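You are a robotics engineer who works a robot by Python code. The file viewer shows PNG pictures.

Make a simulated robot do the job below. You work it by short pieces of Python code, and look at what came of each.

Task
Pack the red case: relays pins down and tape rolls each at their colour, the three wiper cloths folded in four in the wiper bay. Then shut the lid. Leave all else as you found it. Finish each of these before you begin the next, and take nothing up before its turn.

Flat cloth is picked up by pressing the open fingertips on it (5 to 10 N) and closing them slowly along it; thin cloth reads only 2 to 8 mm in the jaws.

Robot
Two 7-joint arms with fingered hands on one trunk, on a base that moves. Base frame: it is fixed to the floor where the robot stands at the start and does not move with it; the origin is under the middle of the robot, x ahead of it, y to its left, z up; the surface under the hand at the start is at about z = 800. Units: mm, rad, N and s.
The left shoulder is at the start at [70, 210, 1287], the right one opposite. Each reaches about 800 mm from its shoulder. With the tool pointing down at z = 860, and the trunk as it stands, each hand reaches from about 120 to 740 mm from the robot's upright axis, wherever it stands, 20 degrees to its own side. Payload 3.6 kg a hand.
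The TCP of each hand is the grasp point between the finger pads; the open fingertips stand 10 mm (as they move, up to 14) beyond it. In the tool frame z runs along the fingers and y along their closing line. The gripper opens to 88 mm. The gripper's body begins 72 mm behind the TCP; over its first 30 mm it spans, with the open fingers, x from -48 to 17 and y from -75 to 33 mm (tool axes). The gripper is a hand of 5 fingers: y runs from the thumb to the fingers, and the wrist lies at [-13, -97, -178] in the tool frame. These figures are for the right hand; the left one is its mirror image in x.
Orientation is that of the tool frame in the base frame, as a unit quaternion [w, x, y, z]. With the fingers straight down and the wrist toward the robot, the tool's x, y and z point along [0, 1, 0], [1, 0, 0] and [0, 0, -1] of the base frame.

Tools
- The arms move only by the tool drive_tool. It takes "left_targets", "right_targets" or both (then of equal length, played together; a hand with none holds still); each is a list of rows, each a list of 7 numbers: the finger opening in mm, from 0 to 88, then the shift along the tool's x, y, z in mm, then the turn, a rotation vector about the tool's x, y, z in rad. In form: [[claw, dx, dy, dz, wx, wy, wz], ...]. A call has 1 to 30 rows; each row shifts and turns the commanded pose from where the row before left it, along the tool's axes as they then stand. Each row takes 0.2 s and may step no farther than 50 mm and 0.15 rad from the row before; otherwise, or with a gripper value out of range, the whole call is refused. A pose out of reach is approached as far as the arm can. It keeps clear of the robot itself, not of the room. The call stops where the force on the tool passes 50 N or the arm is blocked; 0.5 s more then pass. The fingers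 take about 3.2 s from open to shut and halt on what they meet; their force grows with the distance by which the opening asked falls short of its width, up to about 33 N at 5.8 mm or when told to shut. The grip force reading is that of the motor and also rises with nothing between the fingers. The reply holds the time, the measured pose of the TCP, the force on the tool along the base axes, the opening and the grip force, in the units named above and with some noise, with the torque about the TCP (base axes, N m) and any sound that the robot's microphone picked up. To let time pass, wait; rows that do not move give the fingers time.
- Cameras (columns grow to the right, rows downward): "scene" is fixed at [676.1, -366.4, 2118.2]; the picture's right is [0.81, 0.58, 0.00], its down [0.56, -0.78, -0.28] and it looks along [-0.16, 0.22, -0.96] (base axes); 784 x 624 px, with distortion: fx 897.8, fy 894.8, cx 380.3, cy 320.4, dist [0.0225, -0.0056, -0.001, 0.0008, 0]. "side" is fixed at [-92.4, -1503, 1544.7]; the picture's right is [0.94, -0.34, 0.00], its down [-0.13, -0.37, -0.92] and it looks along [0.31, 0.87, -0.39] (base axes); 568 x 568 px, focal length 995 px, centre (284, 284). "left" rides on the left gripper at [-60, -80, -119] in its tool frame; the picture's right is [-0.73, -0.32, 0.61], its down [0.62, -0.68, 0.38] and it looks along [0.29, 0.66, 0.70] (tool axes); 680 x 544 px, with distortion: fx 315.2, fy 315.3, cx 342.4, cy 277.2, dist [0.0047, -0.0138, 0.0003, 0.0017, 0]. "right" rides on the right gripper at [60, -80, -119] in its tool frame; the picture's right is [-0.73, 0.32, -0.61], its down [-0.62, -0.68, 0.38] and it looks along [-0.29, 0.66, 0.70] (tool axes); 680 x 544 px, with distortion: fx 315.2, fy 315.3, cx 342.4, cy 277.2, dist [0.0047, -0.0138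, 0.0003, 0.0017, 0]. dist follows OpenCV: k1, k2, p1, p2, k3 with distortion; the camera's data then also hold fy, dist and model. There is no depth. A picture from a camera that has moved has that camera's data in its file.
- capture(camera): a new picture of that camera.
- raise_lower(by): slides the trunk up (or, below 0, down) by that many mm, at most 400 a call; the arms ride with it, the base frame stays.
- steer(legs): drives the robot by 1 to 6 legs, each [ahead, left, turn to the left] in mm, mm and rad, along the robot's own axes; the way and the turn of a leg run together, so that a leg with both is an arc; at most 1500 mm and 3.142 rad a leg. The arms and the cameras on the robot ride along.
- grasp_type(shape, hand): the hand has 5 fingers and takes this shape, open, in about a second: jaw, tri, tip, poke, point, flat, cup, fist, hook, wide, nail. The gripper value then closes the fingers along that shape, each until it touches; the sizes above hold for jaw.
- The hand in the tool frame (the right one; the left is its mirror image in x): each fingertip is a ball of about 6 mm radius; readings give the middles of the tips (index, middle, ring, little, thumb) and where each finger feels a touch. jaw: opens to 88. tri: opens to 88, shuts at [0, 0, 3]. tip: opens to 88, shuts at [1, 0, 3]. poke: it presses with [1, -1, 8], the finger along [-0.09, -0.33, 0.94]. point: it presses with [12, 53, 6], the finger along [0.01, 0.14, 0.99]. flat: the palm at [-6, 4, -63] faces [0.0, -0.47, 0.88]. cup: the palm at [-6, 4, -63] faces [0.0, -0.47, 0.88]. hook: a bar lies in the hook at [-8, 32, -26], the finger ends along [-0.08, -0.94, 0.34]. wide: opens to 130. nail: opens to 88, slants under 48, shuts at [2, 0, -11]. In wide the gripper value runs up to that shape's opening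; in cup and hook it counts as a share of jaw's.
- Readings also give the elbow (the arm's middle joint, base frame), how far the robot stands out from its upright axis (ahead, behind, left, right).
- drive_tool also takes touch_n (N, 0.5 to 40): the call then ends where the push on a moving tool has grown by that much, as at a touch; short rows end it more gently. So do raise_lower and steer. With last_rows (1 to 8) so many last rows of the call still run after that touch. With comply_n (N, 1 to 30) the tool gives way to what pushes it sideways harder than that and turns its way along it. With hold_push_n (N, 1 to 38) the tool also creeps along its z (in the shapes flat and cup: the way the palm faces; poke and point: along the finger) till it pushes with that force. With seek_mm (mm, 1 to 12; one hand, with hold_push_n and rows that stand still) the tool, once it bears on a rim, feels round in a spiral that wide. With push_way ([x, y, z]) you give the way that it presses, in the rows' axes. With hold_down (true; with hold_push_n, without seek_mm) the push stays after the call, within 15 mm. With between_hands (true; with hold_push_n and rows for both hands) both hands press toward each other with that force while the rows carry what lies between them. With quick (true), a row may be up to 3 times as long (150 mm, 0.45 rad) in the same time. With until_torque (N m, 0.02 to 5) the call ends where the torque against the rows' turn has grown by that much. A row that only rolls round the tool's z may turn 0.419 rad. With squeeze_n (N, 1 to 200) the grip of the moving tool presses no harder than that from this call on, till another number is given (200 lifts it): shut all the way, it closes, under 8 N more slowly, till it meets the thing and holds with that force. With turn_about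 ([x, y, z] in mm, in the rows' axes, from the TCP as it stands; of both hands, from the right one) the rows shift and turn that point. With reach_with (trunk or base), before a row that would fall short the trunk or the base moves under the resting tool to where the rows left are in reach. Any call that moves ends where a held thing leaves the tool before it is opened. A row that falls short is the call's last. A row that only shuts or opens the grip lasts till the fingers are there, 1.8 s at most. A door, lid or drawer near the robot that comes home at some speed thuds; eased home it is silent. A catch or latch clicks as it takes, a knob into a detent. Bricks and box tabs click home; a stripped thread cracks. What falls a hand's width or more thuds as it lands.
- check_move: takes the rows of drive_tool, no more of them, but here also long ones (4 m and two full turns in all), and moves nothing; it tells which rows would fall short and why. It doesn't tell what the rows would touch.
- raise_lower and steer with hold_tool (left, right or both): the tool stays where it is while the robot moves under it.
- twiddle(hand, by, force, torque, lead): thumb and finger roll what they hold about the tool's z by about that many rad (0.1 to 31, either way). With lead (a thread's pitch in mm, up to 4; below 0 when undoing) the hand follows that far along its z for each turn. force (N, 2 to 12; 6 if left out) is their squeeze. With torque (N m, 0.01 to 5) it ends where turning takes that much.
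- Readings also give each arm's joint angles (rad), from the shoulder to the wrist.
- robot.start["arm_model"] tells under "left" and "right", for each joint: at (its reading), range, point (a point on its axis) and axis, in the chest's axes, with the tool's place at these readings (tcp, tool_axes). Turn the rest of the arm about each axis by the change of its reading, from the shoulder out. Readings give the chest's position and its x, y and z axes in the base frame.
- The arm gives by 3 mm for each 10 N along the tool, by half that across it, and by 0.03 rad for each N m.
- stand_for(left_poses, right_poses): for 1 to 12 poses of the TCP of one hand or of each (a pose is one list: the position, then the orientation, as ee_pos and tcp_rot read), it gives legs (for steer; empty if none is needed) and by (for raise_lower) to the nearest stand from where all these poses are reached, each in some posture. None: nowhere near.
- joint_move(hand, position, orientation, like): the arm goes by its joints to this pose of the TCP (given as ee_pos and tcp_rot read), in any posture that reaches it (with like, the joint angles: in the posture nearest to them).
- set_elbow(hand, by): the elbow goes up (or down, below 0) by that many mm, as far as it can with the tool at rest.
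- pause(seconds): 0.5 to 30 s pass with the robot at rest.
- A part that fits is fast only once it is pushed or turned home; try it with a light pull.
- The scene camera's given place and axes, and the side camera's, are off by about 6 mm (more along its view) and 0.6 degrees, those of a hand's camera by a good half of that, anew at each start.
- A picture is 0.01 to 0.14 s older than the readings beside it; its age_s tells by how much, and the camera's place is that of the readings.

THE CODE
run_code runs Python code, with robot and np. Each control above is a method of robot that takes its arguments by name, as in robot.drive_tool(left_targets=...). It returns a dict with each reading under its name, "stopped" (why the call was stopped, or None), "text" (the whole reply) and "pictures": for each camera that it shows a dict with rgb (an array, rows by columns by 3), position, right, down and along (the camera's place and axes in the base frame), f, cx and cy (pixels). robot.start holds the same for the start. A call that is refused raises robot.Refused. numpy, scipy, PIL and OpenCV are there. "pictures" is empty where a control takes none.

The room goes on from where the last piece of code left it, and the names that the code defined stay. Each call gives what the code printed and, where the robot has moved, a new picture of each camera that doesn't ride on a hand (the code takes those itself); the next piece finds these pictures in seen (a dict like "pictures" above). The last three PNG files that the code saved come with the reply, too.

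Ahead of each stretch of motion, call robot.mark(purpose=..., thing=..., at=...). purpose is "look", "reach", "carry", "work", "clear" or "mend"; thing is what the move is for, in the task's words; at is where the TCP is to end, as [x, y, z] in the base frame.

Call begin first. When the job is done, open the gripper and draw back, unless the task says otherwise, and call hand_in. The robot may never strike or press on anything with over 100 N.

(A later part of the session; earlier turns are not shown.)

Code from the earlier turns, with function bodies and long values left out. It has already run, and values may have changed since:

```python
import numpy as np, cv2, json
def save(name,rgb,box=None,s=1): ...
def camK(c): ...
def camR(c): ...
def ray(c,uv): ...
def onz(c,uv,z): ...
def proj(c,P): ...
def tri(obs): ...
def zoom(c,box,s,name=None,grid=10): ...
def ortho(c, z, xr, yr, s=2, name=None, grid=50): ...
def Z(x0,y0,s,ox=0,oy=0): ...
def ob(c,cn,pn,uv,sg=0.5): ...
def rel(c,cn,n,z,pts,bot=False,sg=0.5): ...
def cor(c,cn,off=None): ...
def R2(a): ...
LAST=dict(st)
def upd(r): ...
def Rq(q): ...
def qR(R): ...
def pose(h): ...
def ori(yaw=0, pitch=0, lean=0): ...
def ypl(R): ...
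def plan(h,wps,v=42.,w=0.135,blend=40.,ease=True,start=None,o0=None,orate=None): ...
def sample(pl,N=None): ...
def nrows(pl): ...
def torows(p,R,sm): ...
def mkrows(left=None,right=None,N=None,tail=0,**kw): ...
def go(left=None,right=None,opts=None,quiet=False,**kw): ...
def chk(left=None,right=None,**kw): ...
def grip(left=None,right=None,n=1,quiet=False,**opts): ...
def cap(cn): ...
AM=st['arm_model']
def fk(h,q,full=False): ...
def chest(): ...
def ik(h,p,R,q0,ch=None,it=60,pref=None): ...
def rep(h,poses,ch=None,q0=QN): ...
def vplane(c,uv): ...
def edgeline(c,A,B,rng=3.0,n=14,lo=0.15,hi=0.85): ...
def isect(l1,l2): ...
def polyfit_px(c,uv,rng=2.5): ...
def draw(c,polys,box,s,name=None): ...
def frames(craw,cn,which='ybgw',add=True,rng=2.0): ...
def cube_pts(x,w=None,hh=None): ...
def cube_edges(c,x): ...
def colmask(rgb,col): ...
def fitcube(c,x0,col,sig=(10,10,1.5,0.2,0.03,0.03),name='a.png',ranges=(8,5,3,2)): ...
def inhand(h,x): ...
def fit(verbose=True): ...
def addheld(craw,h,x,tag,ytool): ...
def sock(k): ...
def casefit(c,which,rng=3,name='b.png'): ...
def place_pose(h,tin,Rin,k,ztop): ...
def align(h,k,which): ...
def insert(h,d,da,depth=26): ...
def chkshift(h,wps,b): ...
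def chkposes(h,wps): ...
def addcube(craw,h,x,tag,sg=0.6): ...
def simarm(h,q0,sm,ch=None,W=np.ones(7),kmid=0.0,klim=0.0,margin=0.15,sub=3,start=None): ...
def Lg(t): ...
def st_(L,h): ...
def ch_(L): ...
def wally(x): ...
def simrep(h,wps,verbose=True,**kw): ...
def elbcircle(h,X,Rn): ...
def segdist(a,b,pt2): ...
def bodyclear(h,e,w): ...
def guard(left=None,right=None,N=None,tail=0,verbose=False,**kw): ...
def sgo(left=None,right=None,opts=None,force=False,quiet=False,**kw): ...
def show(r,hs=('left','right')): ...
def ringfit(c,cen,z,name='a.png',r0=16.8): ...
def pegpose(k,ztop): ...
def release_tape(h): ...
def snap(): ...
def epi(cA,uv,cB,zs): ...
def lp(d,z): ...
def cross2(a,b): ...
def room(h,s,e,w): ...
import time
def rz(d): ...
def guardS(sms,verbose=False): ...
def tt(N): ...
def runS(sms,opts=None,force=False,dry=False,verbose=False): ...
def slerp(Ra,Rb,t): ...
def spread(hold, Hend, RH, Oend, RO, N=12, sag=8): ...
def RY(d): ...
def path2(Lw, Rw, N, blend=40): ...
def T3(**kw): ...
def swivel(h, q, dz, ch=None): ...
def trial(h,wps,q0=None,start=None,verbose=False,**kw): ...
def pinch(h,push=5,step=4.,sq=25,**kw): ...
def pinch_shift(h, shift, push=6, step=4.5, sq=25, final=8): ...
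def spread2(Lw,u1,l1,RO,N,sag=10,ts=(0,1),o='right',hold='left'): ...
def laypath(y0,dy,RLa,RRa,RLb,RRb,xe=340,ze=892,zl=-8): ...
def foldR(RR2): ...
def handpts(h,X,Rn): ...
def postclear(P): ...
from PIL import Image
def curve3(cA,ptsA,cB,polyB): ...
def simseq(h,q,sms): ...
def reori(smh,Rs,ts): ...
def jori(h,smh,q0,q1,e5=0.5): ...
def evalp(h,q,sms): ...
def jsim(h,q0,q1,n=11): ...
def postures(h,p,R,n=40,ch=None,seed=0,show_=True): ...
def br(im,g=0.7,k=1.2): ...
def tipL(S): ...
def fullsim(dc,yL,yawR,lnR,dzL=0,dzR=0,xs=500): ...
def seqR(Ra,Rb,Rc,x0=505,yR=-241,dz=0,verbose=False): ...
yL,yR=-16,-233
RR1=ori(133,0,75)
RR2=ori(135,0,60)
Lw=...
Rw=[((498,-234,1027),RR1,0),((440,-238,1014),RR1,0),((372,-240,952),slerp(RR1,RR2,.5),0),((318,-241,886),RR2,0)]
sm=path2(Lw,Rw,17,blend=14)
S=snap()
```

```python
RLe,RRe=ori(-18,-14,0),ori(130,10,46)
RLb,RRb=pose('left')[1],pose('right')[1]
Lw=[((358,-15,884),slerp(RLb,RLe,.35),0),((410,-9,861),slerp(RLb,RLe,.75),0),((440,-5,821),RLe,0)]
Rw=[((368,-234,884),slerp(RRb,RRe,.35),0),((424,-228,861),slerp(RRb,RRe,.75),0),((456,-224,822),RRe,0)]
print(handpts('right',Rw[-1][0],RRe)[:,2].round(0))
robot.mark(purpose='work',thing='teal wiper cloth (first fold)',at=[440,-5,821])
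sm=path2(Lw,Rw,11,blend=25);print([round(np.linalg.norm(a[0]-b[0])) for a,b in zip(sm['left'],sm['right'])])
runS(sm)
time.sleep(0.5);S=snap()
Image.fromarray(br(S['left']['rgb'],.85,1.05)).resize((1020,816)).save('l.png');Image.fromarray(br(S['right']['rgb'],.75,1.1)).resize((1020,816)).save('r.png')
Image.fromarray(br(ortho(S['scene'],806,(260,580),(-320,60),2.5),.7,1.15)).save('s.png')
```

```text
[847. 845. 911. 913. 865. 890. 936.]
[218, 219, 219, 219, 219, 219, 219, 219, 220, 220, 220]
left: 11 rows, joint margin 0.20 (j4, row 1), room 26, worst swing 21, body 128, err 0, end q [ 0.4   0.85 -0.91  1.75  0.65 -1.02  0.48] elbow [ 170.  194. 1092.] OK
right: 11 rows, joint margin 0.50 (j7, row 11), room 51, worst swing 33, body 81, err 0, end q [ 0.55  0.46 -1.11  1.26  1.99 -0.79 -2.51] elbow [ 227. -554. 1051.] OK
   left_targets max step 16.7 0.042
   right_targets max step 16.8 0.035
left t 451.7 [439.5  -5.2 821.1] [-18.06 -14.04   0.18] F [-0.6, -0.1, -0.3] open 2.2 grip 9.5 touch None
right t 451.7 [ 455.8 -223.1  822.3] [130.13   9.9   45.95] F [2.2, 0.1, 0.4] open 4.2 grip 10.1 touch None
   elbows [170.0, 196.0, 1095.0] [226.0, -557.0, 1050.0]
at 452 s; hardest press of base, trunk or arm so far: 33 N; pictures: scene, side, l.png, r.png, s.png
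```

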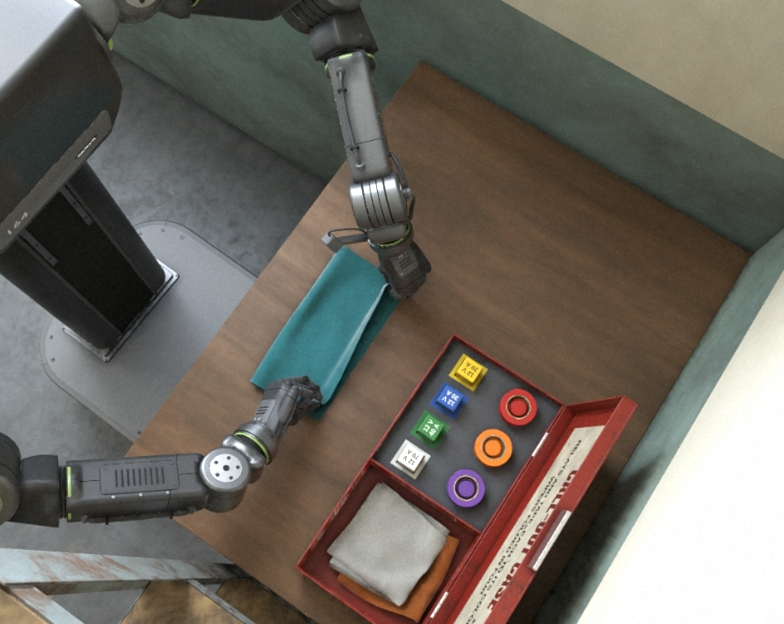

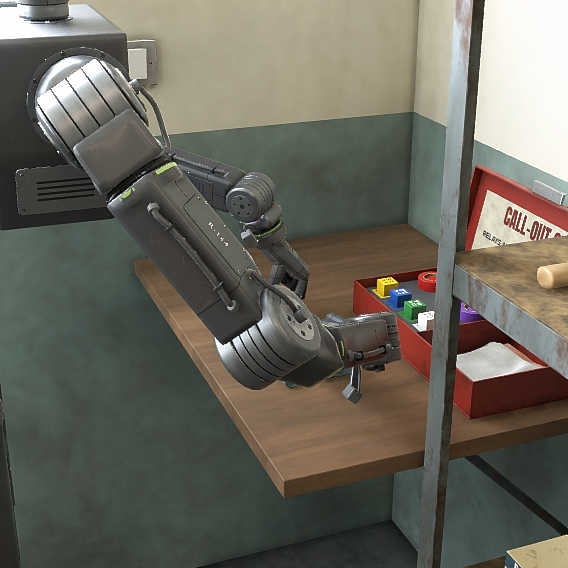

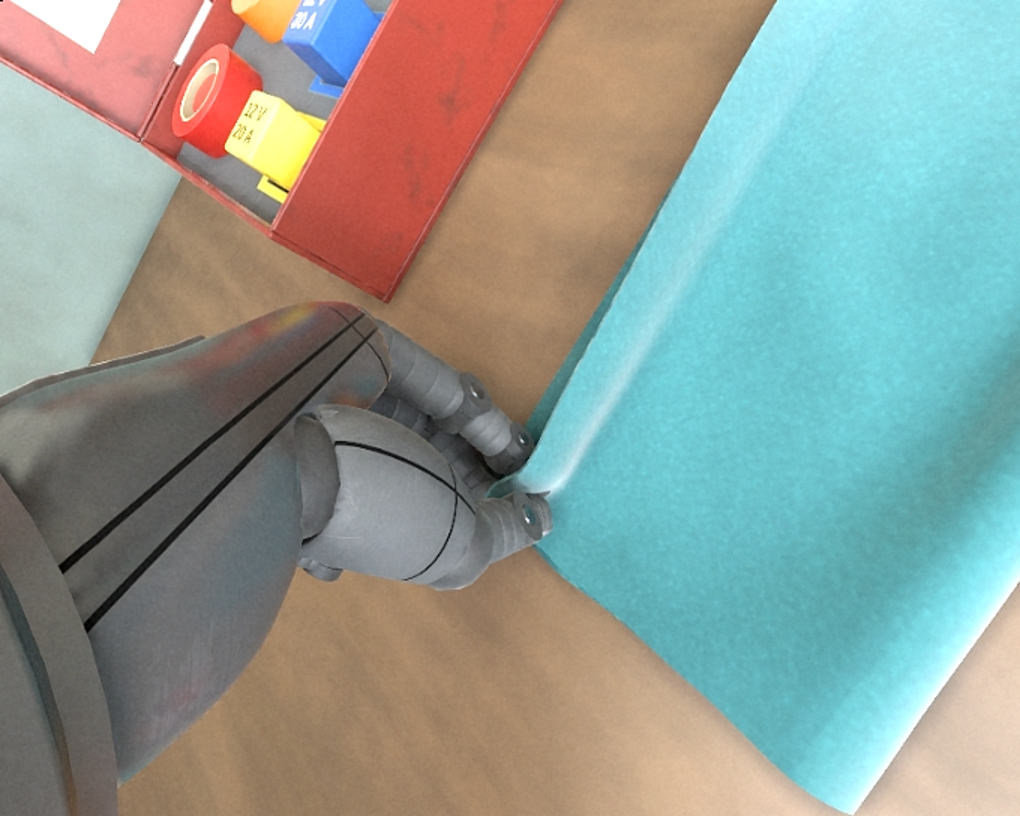

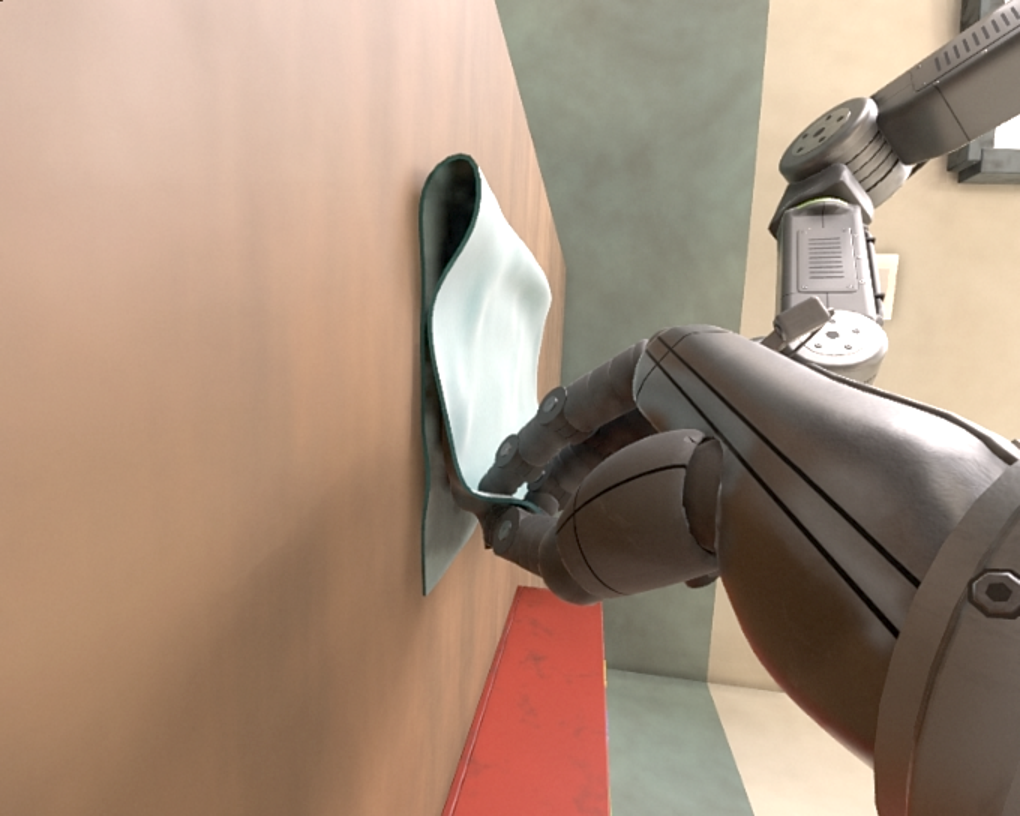

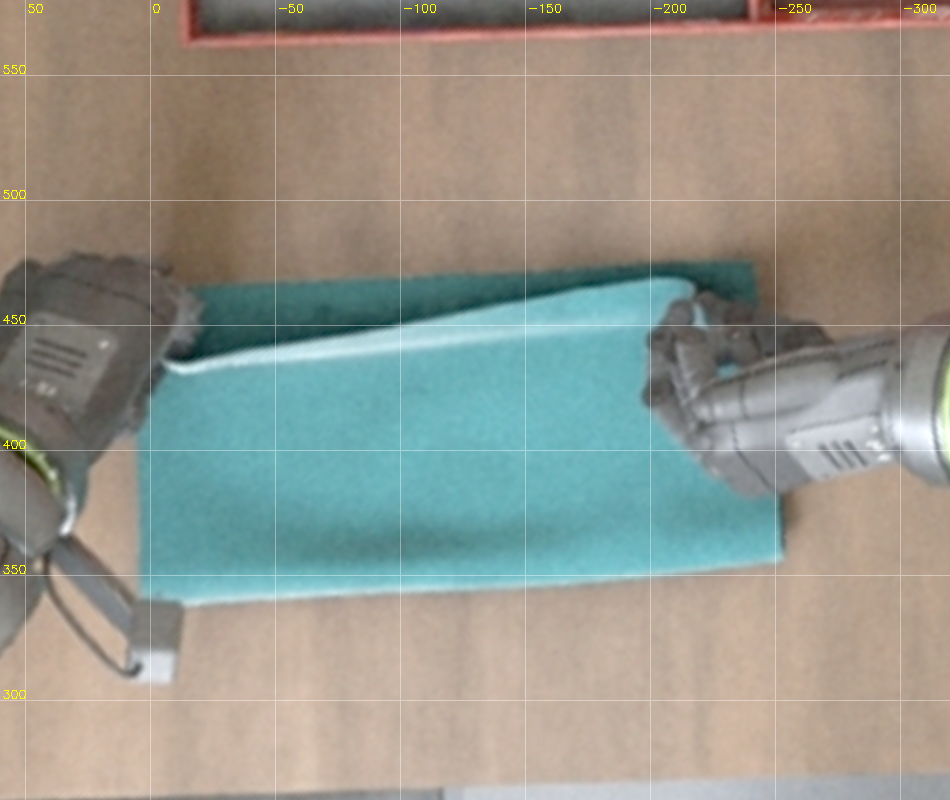

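```python
robot.mark(purpose='clear',thing='teal wiper cloth (let go of the folded hem)',at=[449,-4,826])
sgo(left=[((445,-4,821),RLe,14),((449,-4,824),RLe,26)],right=[((459,-225,822),RRe,14),((464,-231,827),RRe,28)],orate=6)
time.sleep(.5);S=snap()
Image.fromarray(br(S['left']['rgb'],.85,1.05)).resize((1020,816)).save('l.png');Image.fromarray(br(S['right']['rgb'],.75,1.1)).resize((1020,816)).save('r.png')
Image.fromarray(br(ortho(S['scene'],806,(260,580),(-320,60),2.5),.7,1.15)).save('s.png')
```

```text
left: 7 rows, joint margin 0.40 (j6, row 7), room 95, worst swing 81, body 128, err 0, end q [ 0.43  0.84 -0.92  1.73  0.67 -1.02  0.47] elbow [ 177.  193. 1094.] OK
right: 7 rows, joint margin 0.50 (j7, row 4), room 42, worst swing 25, body 80, err 0, end q [ 0.56  0.47 -1.09  1.26  1.99 -0.82 -2.5 ] elbow [ 230. -556. 1053.] OK
left t 453.4 [448.9  -3.8 824.2] [-18.06 -14.04   0.18] F [-0.6, -0.3, 0.7] open 24.6 grip 0.1 touch None
right t 453.4 [ 464.2 -231.6  826.9] [130.13   9.9   45.95] F [2.6, -0.7, 0.3] open 28.0 grip 0.0 touch None
   elbows [176.0, 194.0, 1095.0] [228.0, -559.0, 1053.0]
at 453 s; hardest press of base, trunk or arm so far: 33 N; pictures: scene, side, l.png, r.png, s.png
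```

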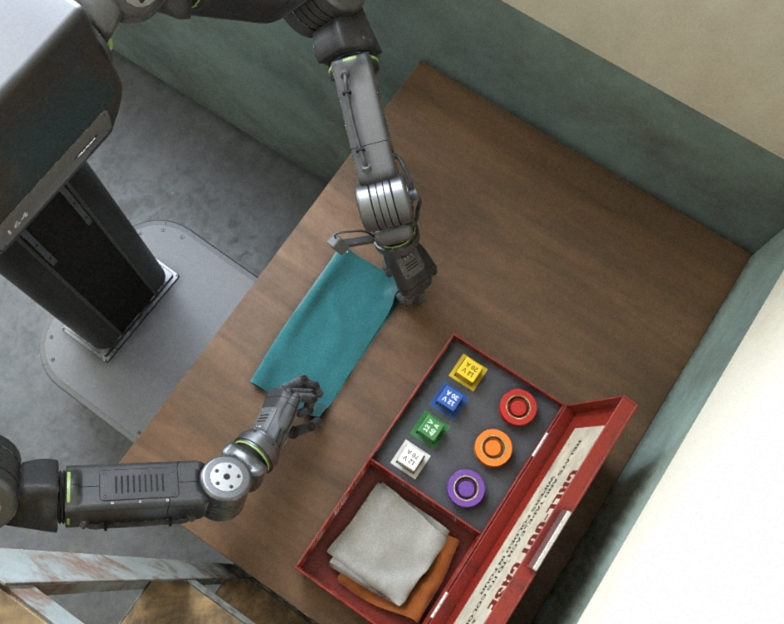

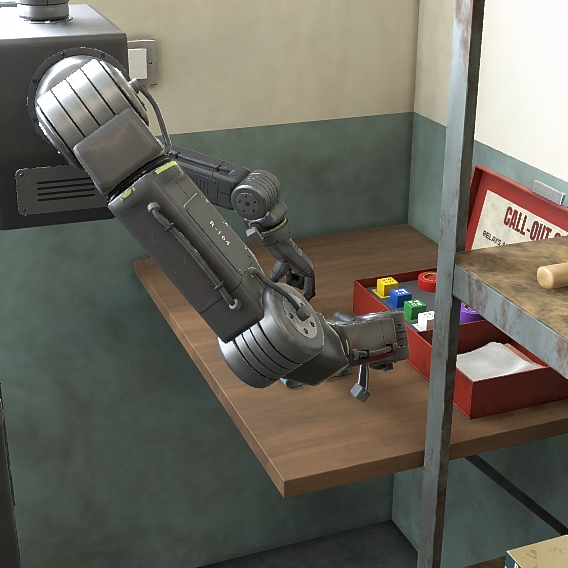

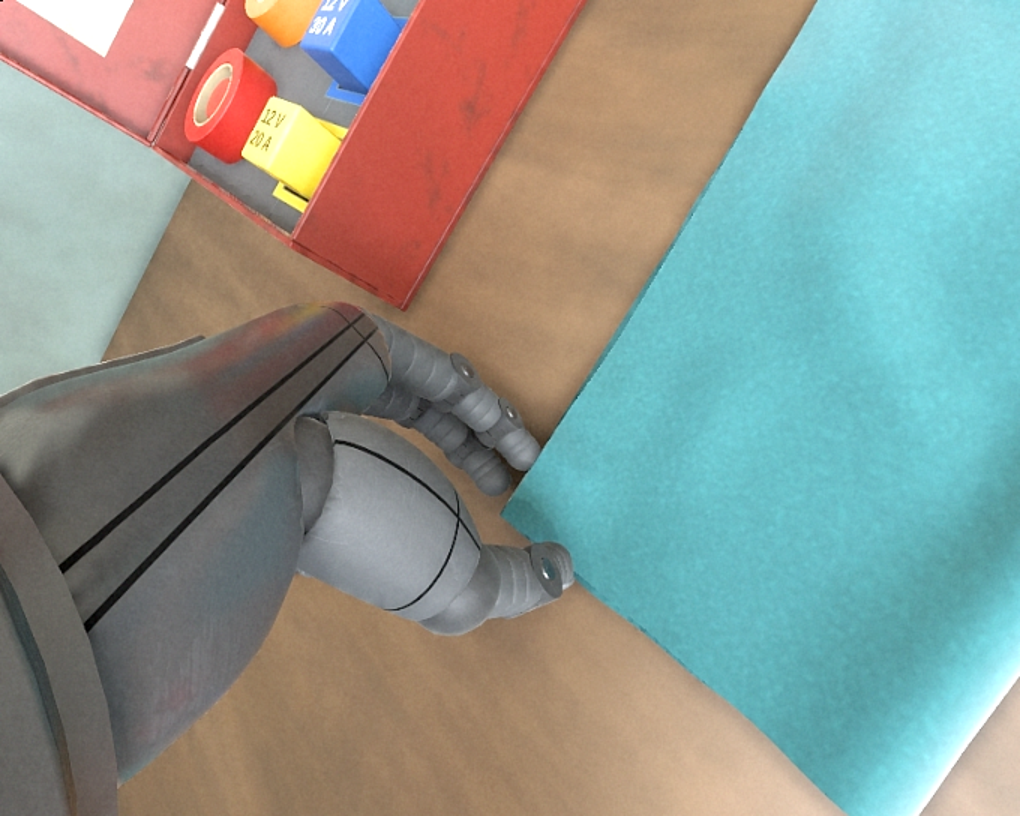

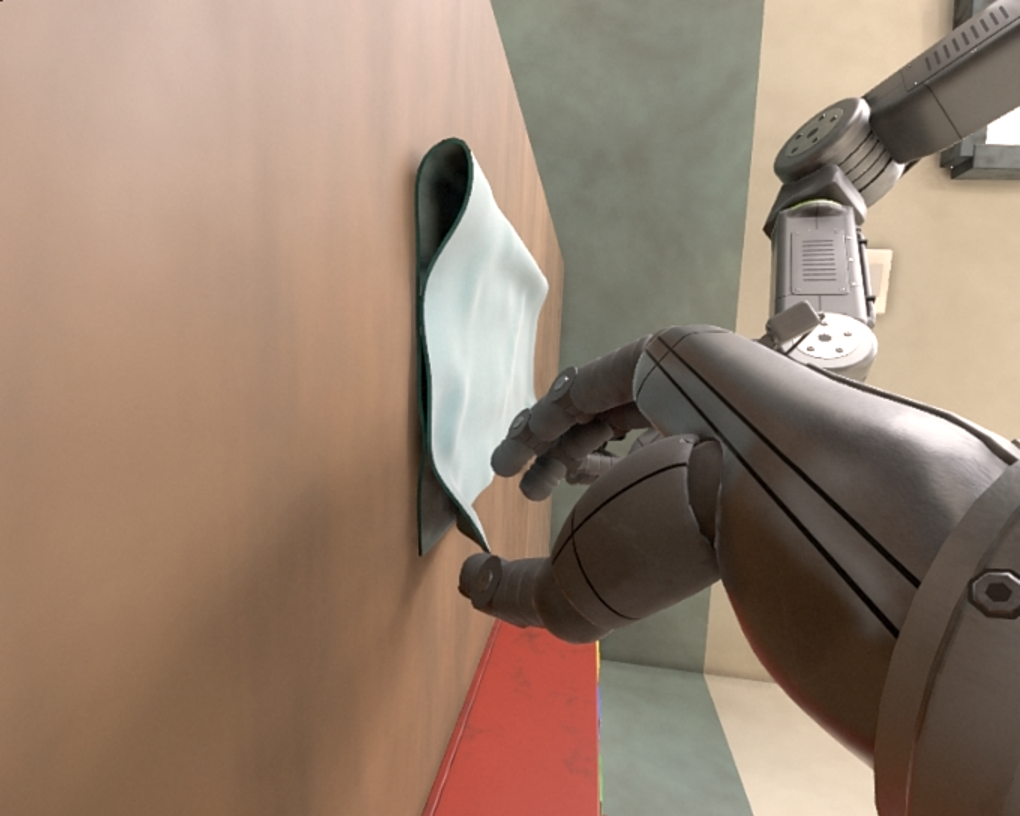

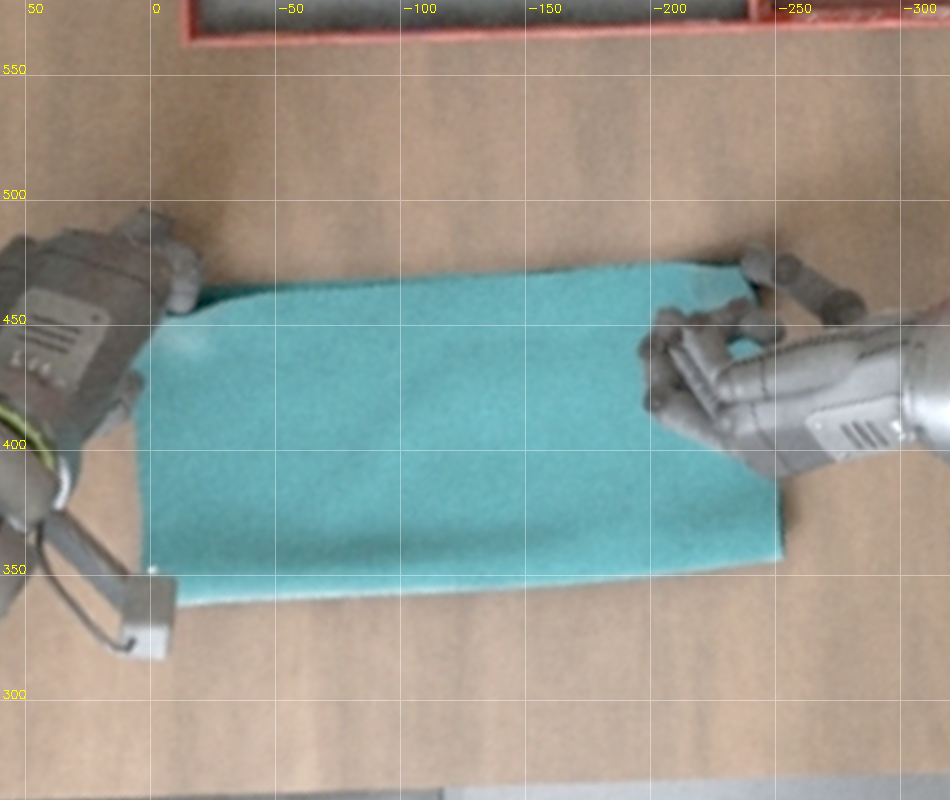

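```python
Rc=ori(-86,0,0);Pc=np.array([407,-112.5,832])
Lw=[((458,-3,826),RLe,27),((458,-6,852),ori(-22,-10),28),((432,-62,864),ori(-58,-4),34),(Pc+[0,0,14],Rc,36),(Pc,Rc,36)]
Rw=[((472,-242,829),RRe,30),((462,-262,866),ori(125,8,42),32),((340,-328,925),ori(92,5,25),34)]
robot.mark(purpose='reach',thing='teal wiper cloth (middle of the folded strip)',at=Pc.tolist())
sgo(left=Lw,right=Rw,blend=14,v=36)
S=snap()
Image.fromarray(br(S['left']['rgb'],.85,1.05)).resize((1020,816)).save('l.png');Image.fromarray(br(S['right']['rgb'],.75,1.1)).resize((1020,816)).save('r.png')
Image.fromarray(br(ortho(S['scene'],806,(260,580),(-320,60),2.5),.7,1.15)).save('s.png')
```

```text
left: 12 rows, joint margin 0.41 (j6, row 1), room 82, worst swing 71, body 121, err 0, end q [ 0.58  0.78 -1.14  1.68  1.38 -0.86 -0.91] elbow [ 210.  177. 1097.] OK
right: 12 rows, joint margin 0.21 (j4, row 12), room 29, worst swing 14, body 84, err 0, end q [ 0.38  1.05 -1.09  2.31  0.77 -0.64 -0.58] elbow [ 143. -695. 1131.] OK
left t 456.2 [ 407.4 -112.9  832. ] [-8.564e+01  1.000e-02 -3.400e-01] F [0.0, -0.1, 0.6] open 35.0 grip 0.0 touch None
right t 456.2 [ 339.8 -328.3  925. ] [92.19  5.03 25.3 ] F [1.5, -0.5, 0.0] open 33.9 grip 0.1 touch None
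   elbows [207.0, 177.0, 1096.0] [143.0, -697.0, 1132.0]
at 456 s; hardest press of base, trunk or arm so far: 33 N; pictures: scene, side, l.png, r.png, s.png
```

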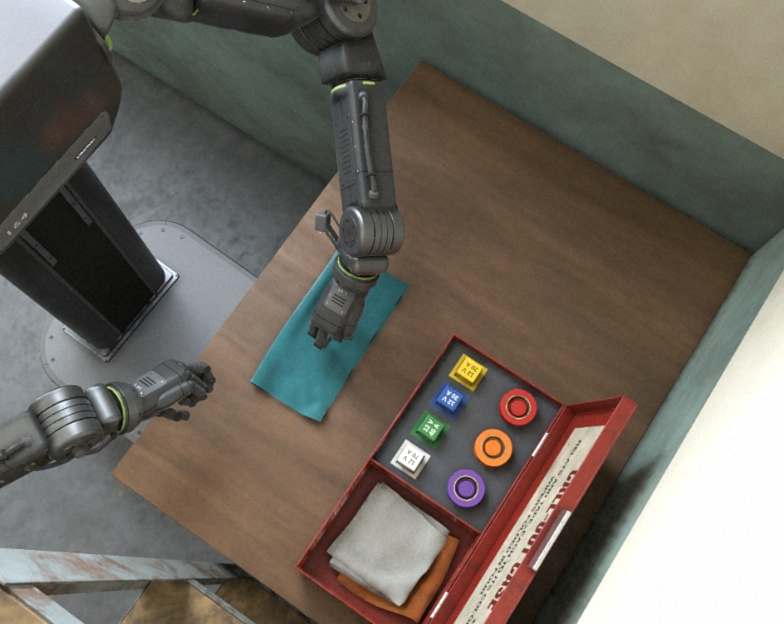

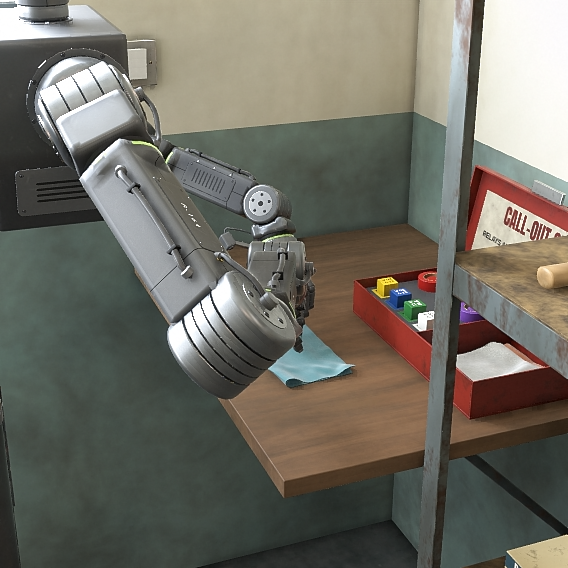

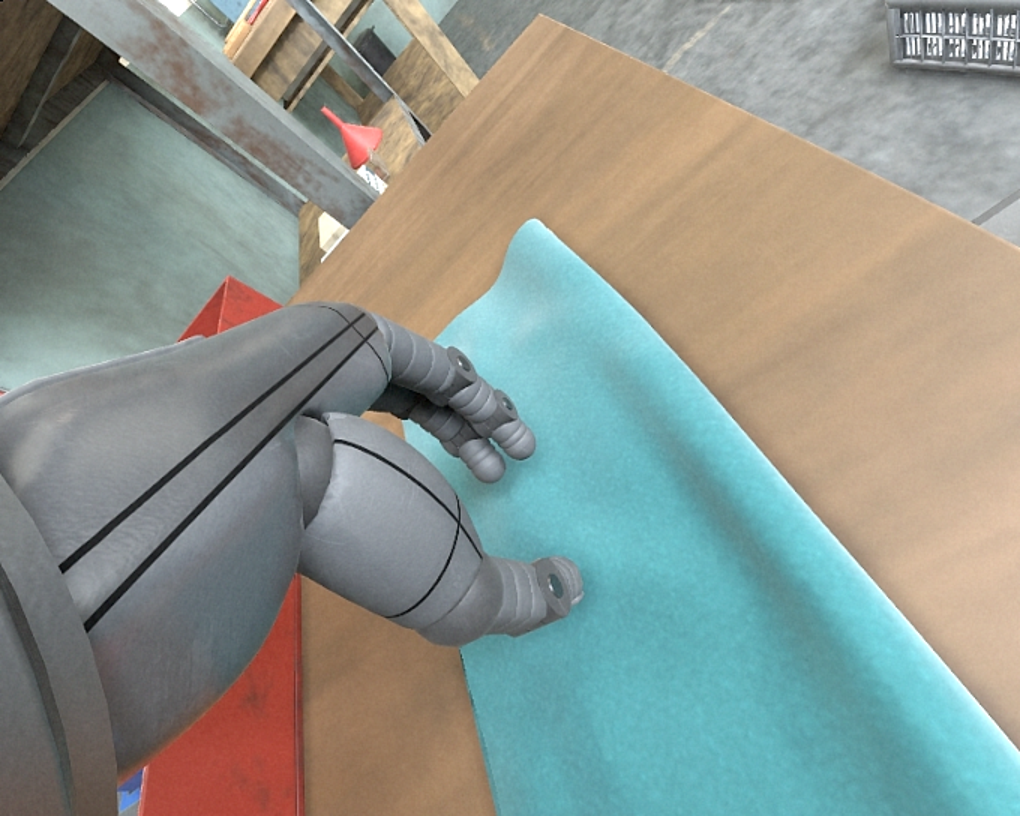

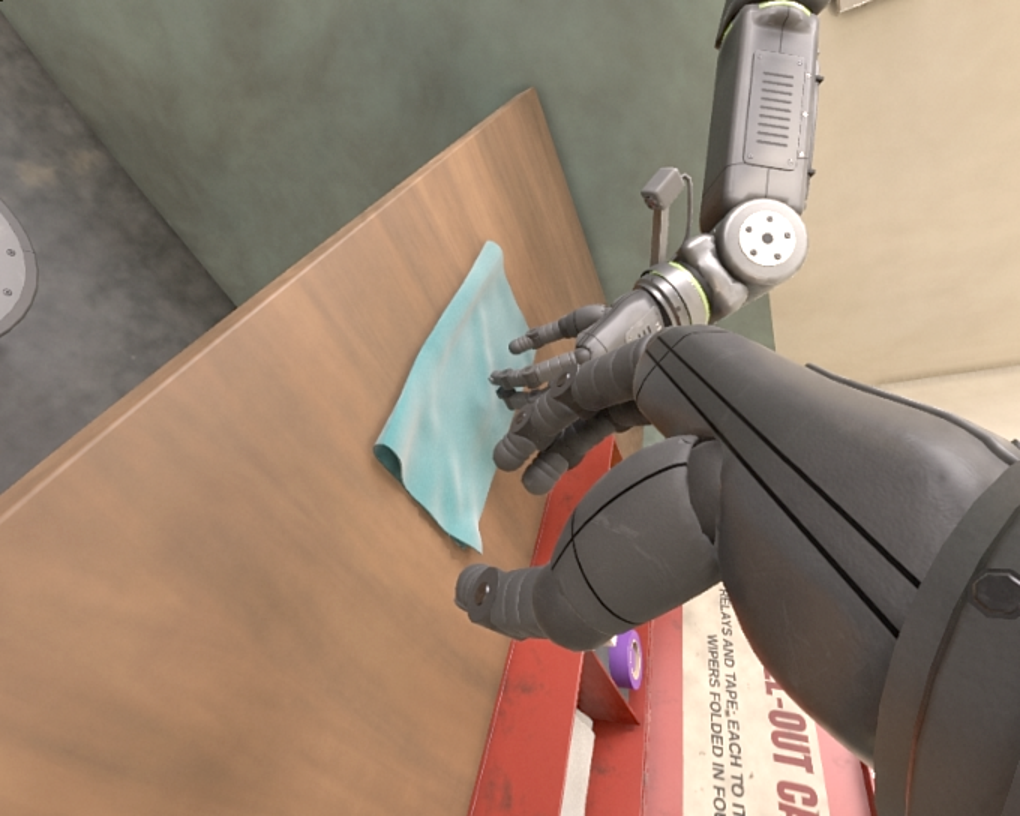

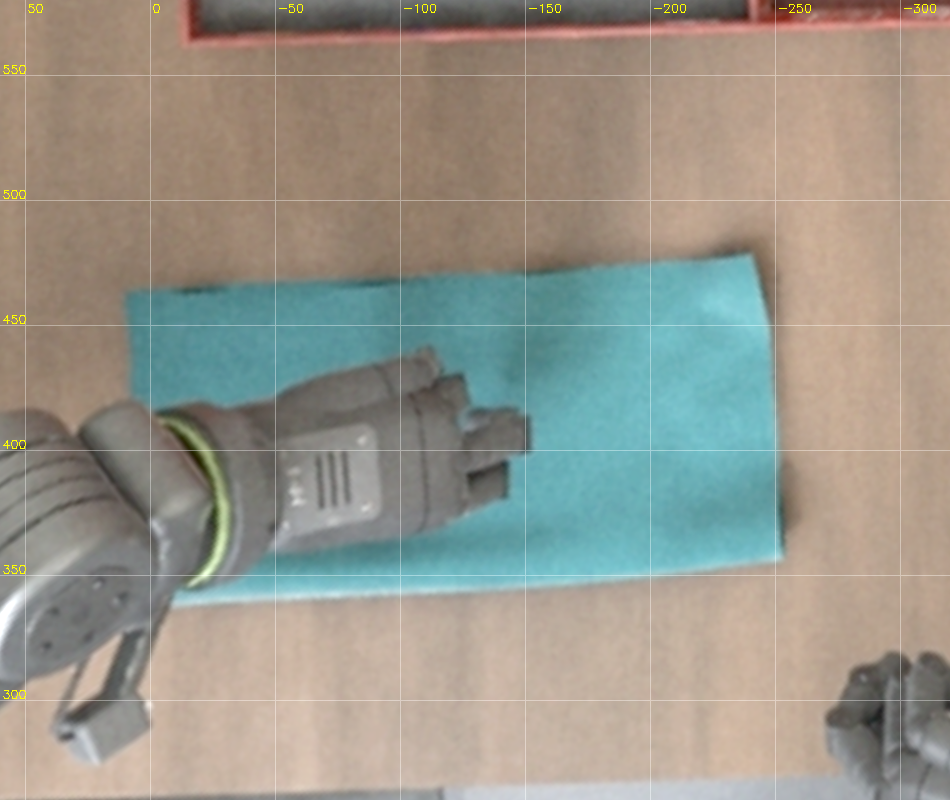

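```python
robot.mark(purpose='reach',thing='teal wiper cloth (pinch the middle of the strip)',at=[407,-113,811])
r=upd(robot.drive_tool(left_targets=[[36,0,0,8,0,0,0],[36,0,0,7,0,0,0]]+[[36,0,0,0,0,0,0]]*5,hold_push_n=6));show(r,['left'])
pinch('left',6,step=4.5,sq=22)
print(LAST['left_fingertips'])
robot.mark(purpose='work',thing='teal wiper cloth (second fold, by lifting its middle)',at=[407,-114,852])
sgo(left=[((407,-114,852),Rc,0)],v=14)
S=snap()
Image.fromarray(br(S['left']['rgb'],.85,1.05)).resize((1020,816)).save('l.png');Image.fromarray(br(S['right']['rgb'],.75,1.1)).resize((1020,816)).save('r.png')
Image.fromarray(br(ortho(S['scene'],806,(260,580),(-320,60),2.5),.7,1.15)).save('s.png')
```

```text
left t 457.8 [ 407.3 -113.3  811.1] [-85.64   0.13  -0.45] F [0.2, 0.0, 5.8] open 35.6 grip 0.1 touch None
left t 461.6 [ 407.7 -113.8  810.4] [-85.64   0.13  -0.34] F [0.6, -0.2, 4.8] open 5.9 grip 22.6 touch None
[[-8.8, 8.2, 1.9], [6.7, 7.1, 1.9], [21.0, -3.6, -54.5], [30.6, -4.3, -59.6], [-2.4, -1.1, -0.2]]
left: 5 rows, joint margin 0.51 (j6, row 5), room 111, worst swing 102, body 118, err 0, end q [ 0.59  0.8  -1.11  1.74  1.38 -0.9  -0.86] elbow [ 209.  181. 1102.] OK
left t 463.0 [ 406.8 -113.7  849.8] [-8.622e+01 -4.600e-01 -2.000e-02] F [-0.9, -0.1, -0.8] open 5.3 grip 21.7 touch None
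   elbows [209.0, 182.0, 1102.0] [143.0, -697.0, 1132.0]
at 463 s; hardest press of base, trunk or arm so far: 33 N; pictures: scene, side, l.png, r.png, s.png
```

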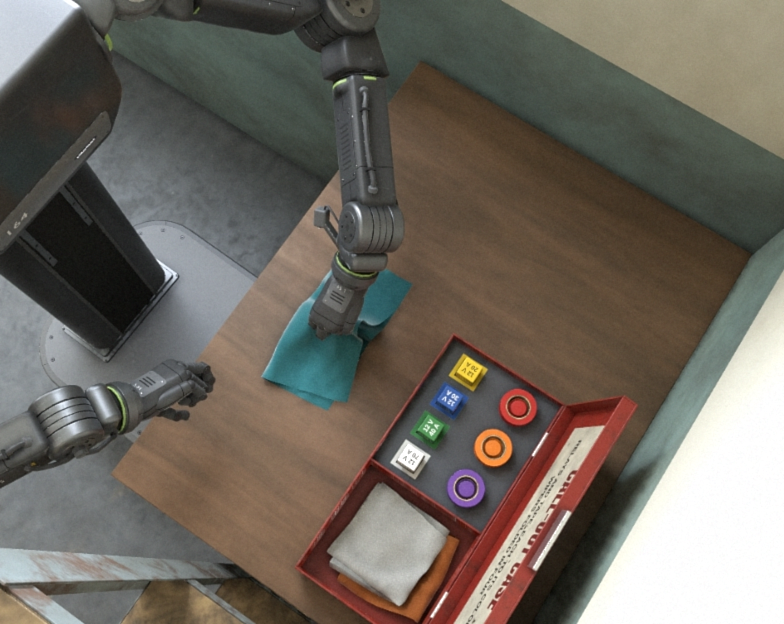

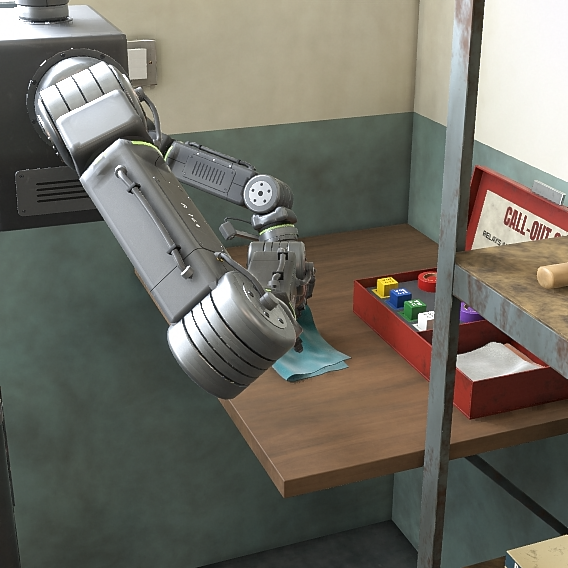

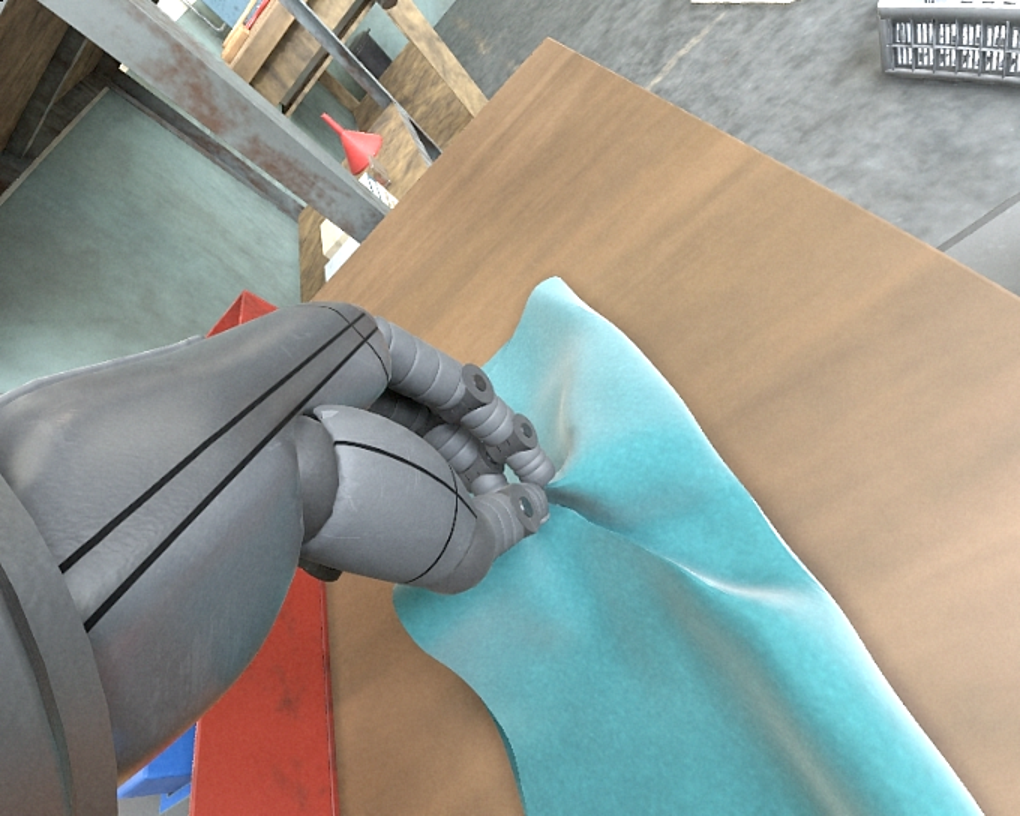

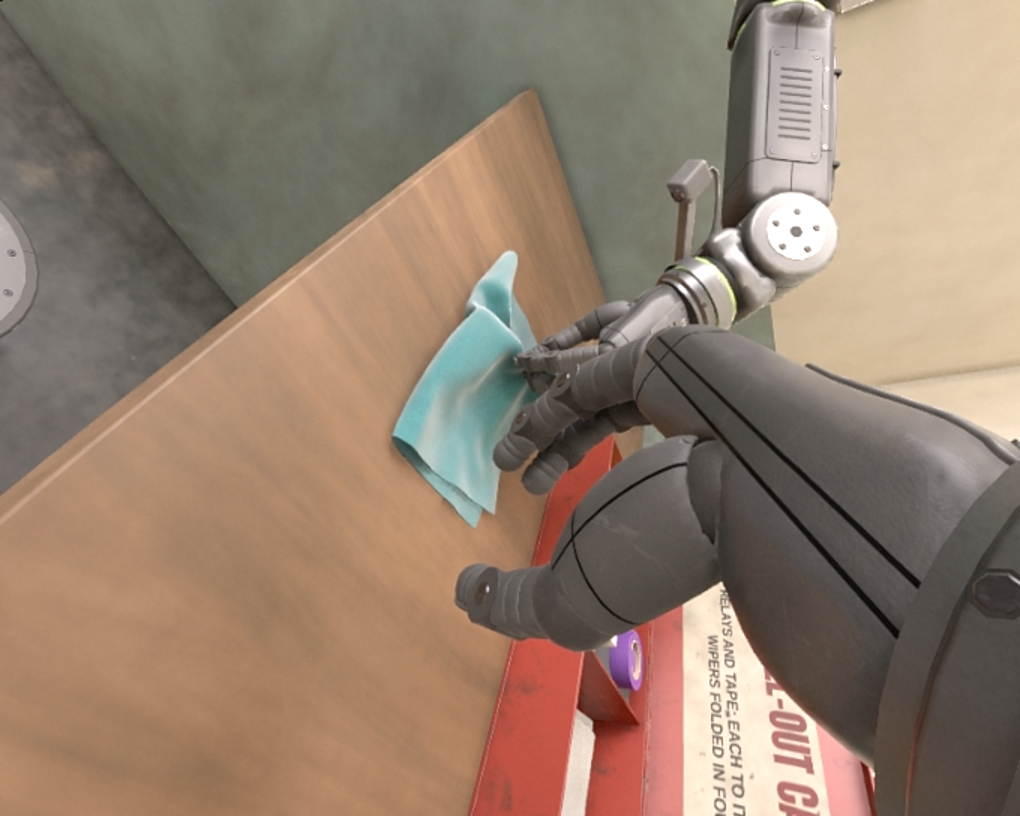

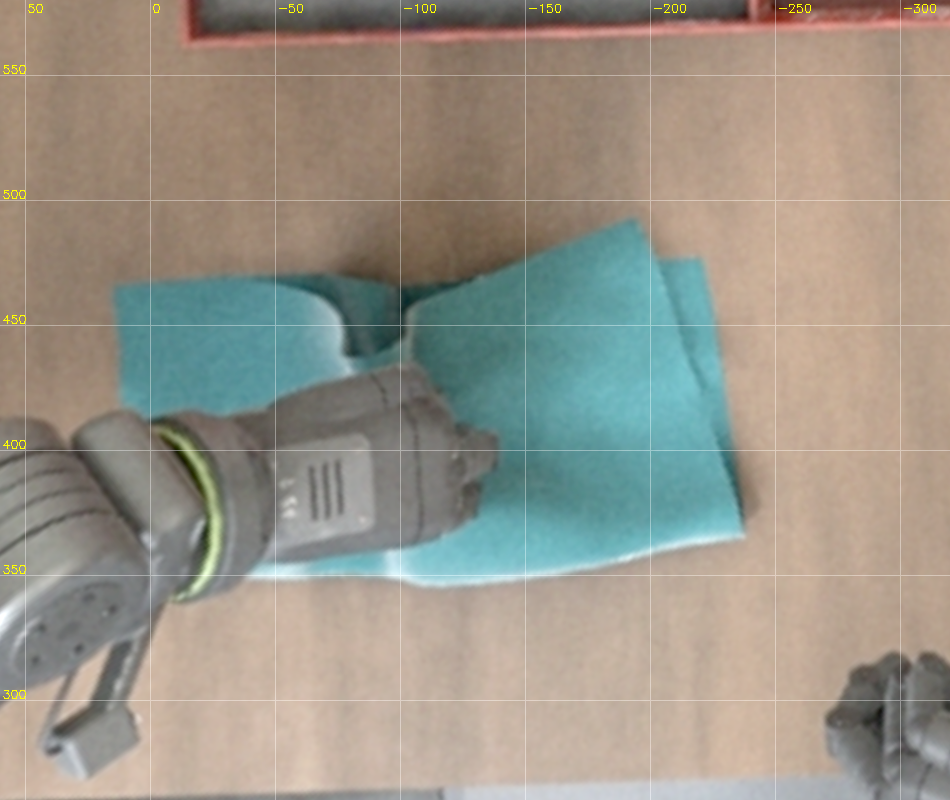

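```python
robot.mark(purpose='mend',thing='teal wiper cloth (only the top layer was caught; lay it back)',at=[404,-120,816])
sgo(left=[((404,-120,816),Rc,0)],v=9)
S=snap()
Image.fromarray(br(S['left']['rgb'],.85,1.05)).resize((1020,816)).save('l.png');Image.fromarray(br(zoom(S['right'],(230,150,400,370),4,None,10),.75,1.1)).save('r.png')
Image.fromarray(br(ortho(S['scene'],806,(260,580),(-320,60),2.5),.7,1.15)).save('s.png')
```

```text
left: 6 rows, joint margin 0.51 (j6, row 1), room 113, worst swing 104, body 116, err 0, end q [ 0.55  0.75 -1.13  1.64  1.36 -0.85 -0.92] elbow [ 208.  167. 1087.] OK
left t 464.7 [ 403.7 -120.1  816. ] [-86.1    0.22   0.35] F [-0.7, -0.3, 1.1] open 5.3 grip 22.3 touch None
   elbows [207.0, 169.0, 1087.0] [143.0, -697.0, 1132.0]
at 465 s; hardest press of base, trunk or arm so far: 33 N; pictures: scene, side, l.png, r.png, s.png
```

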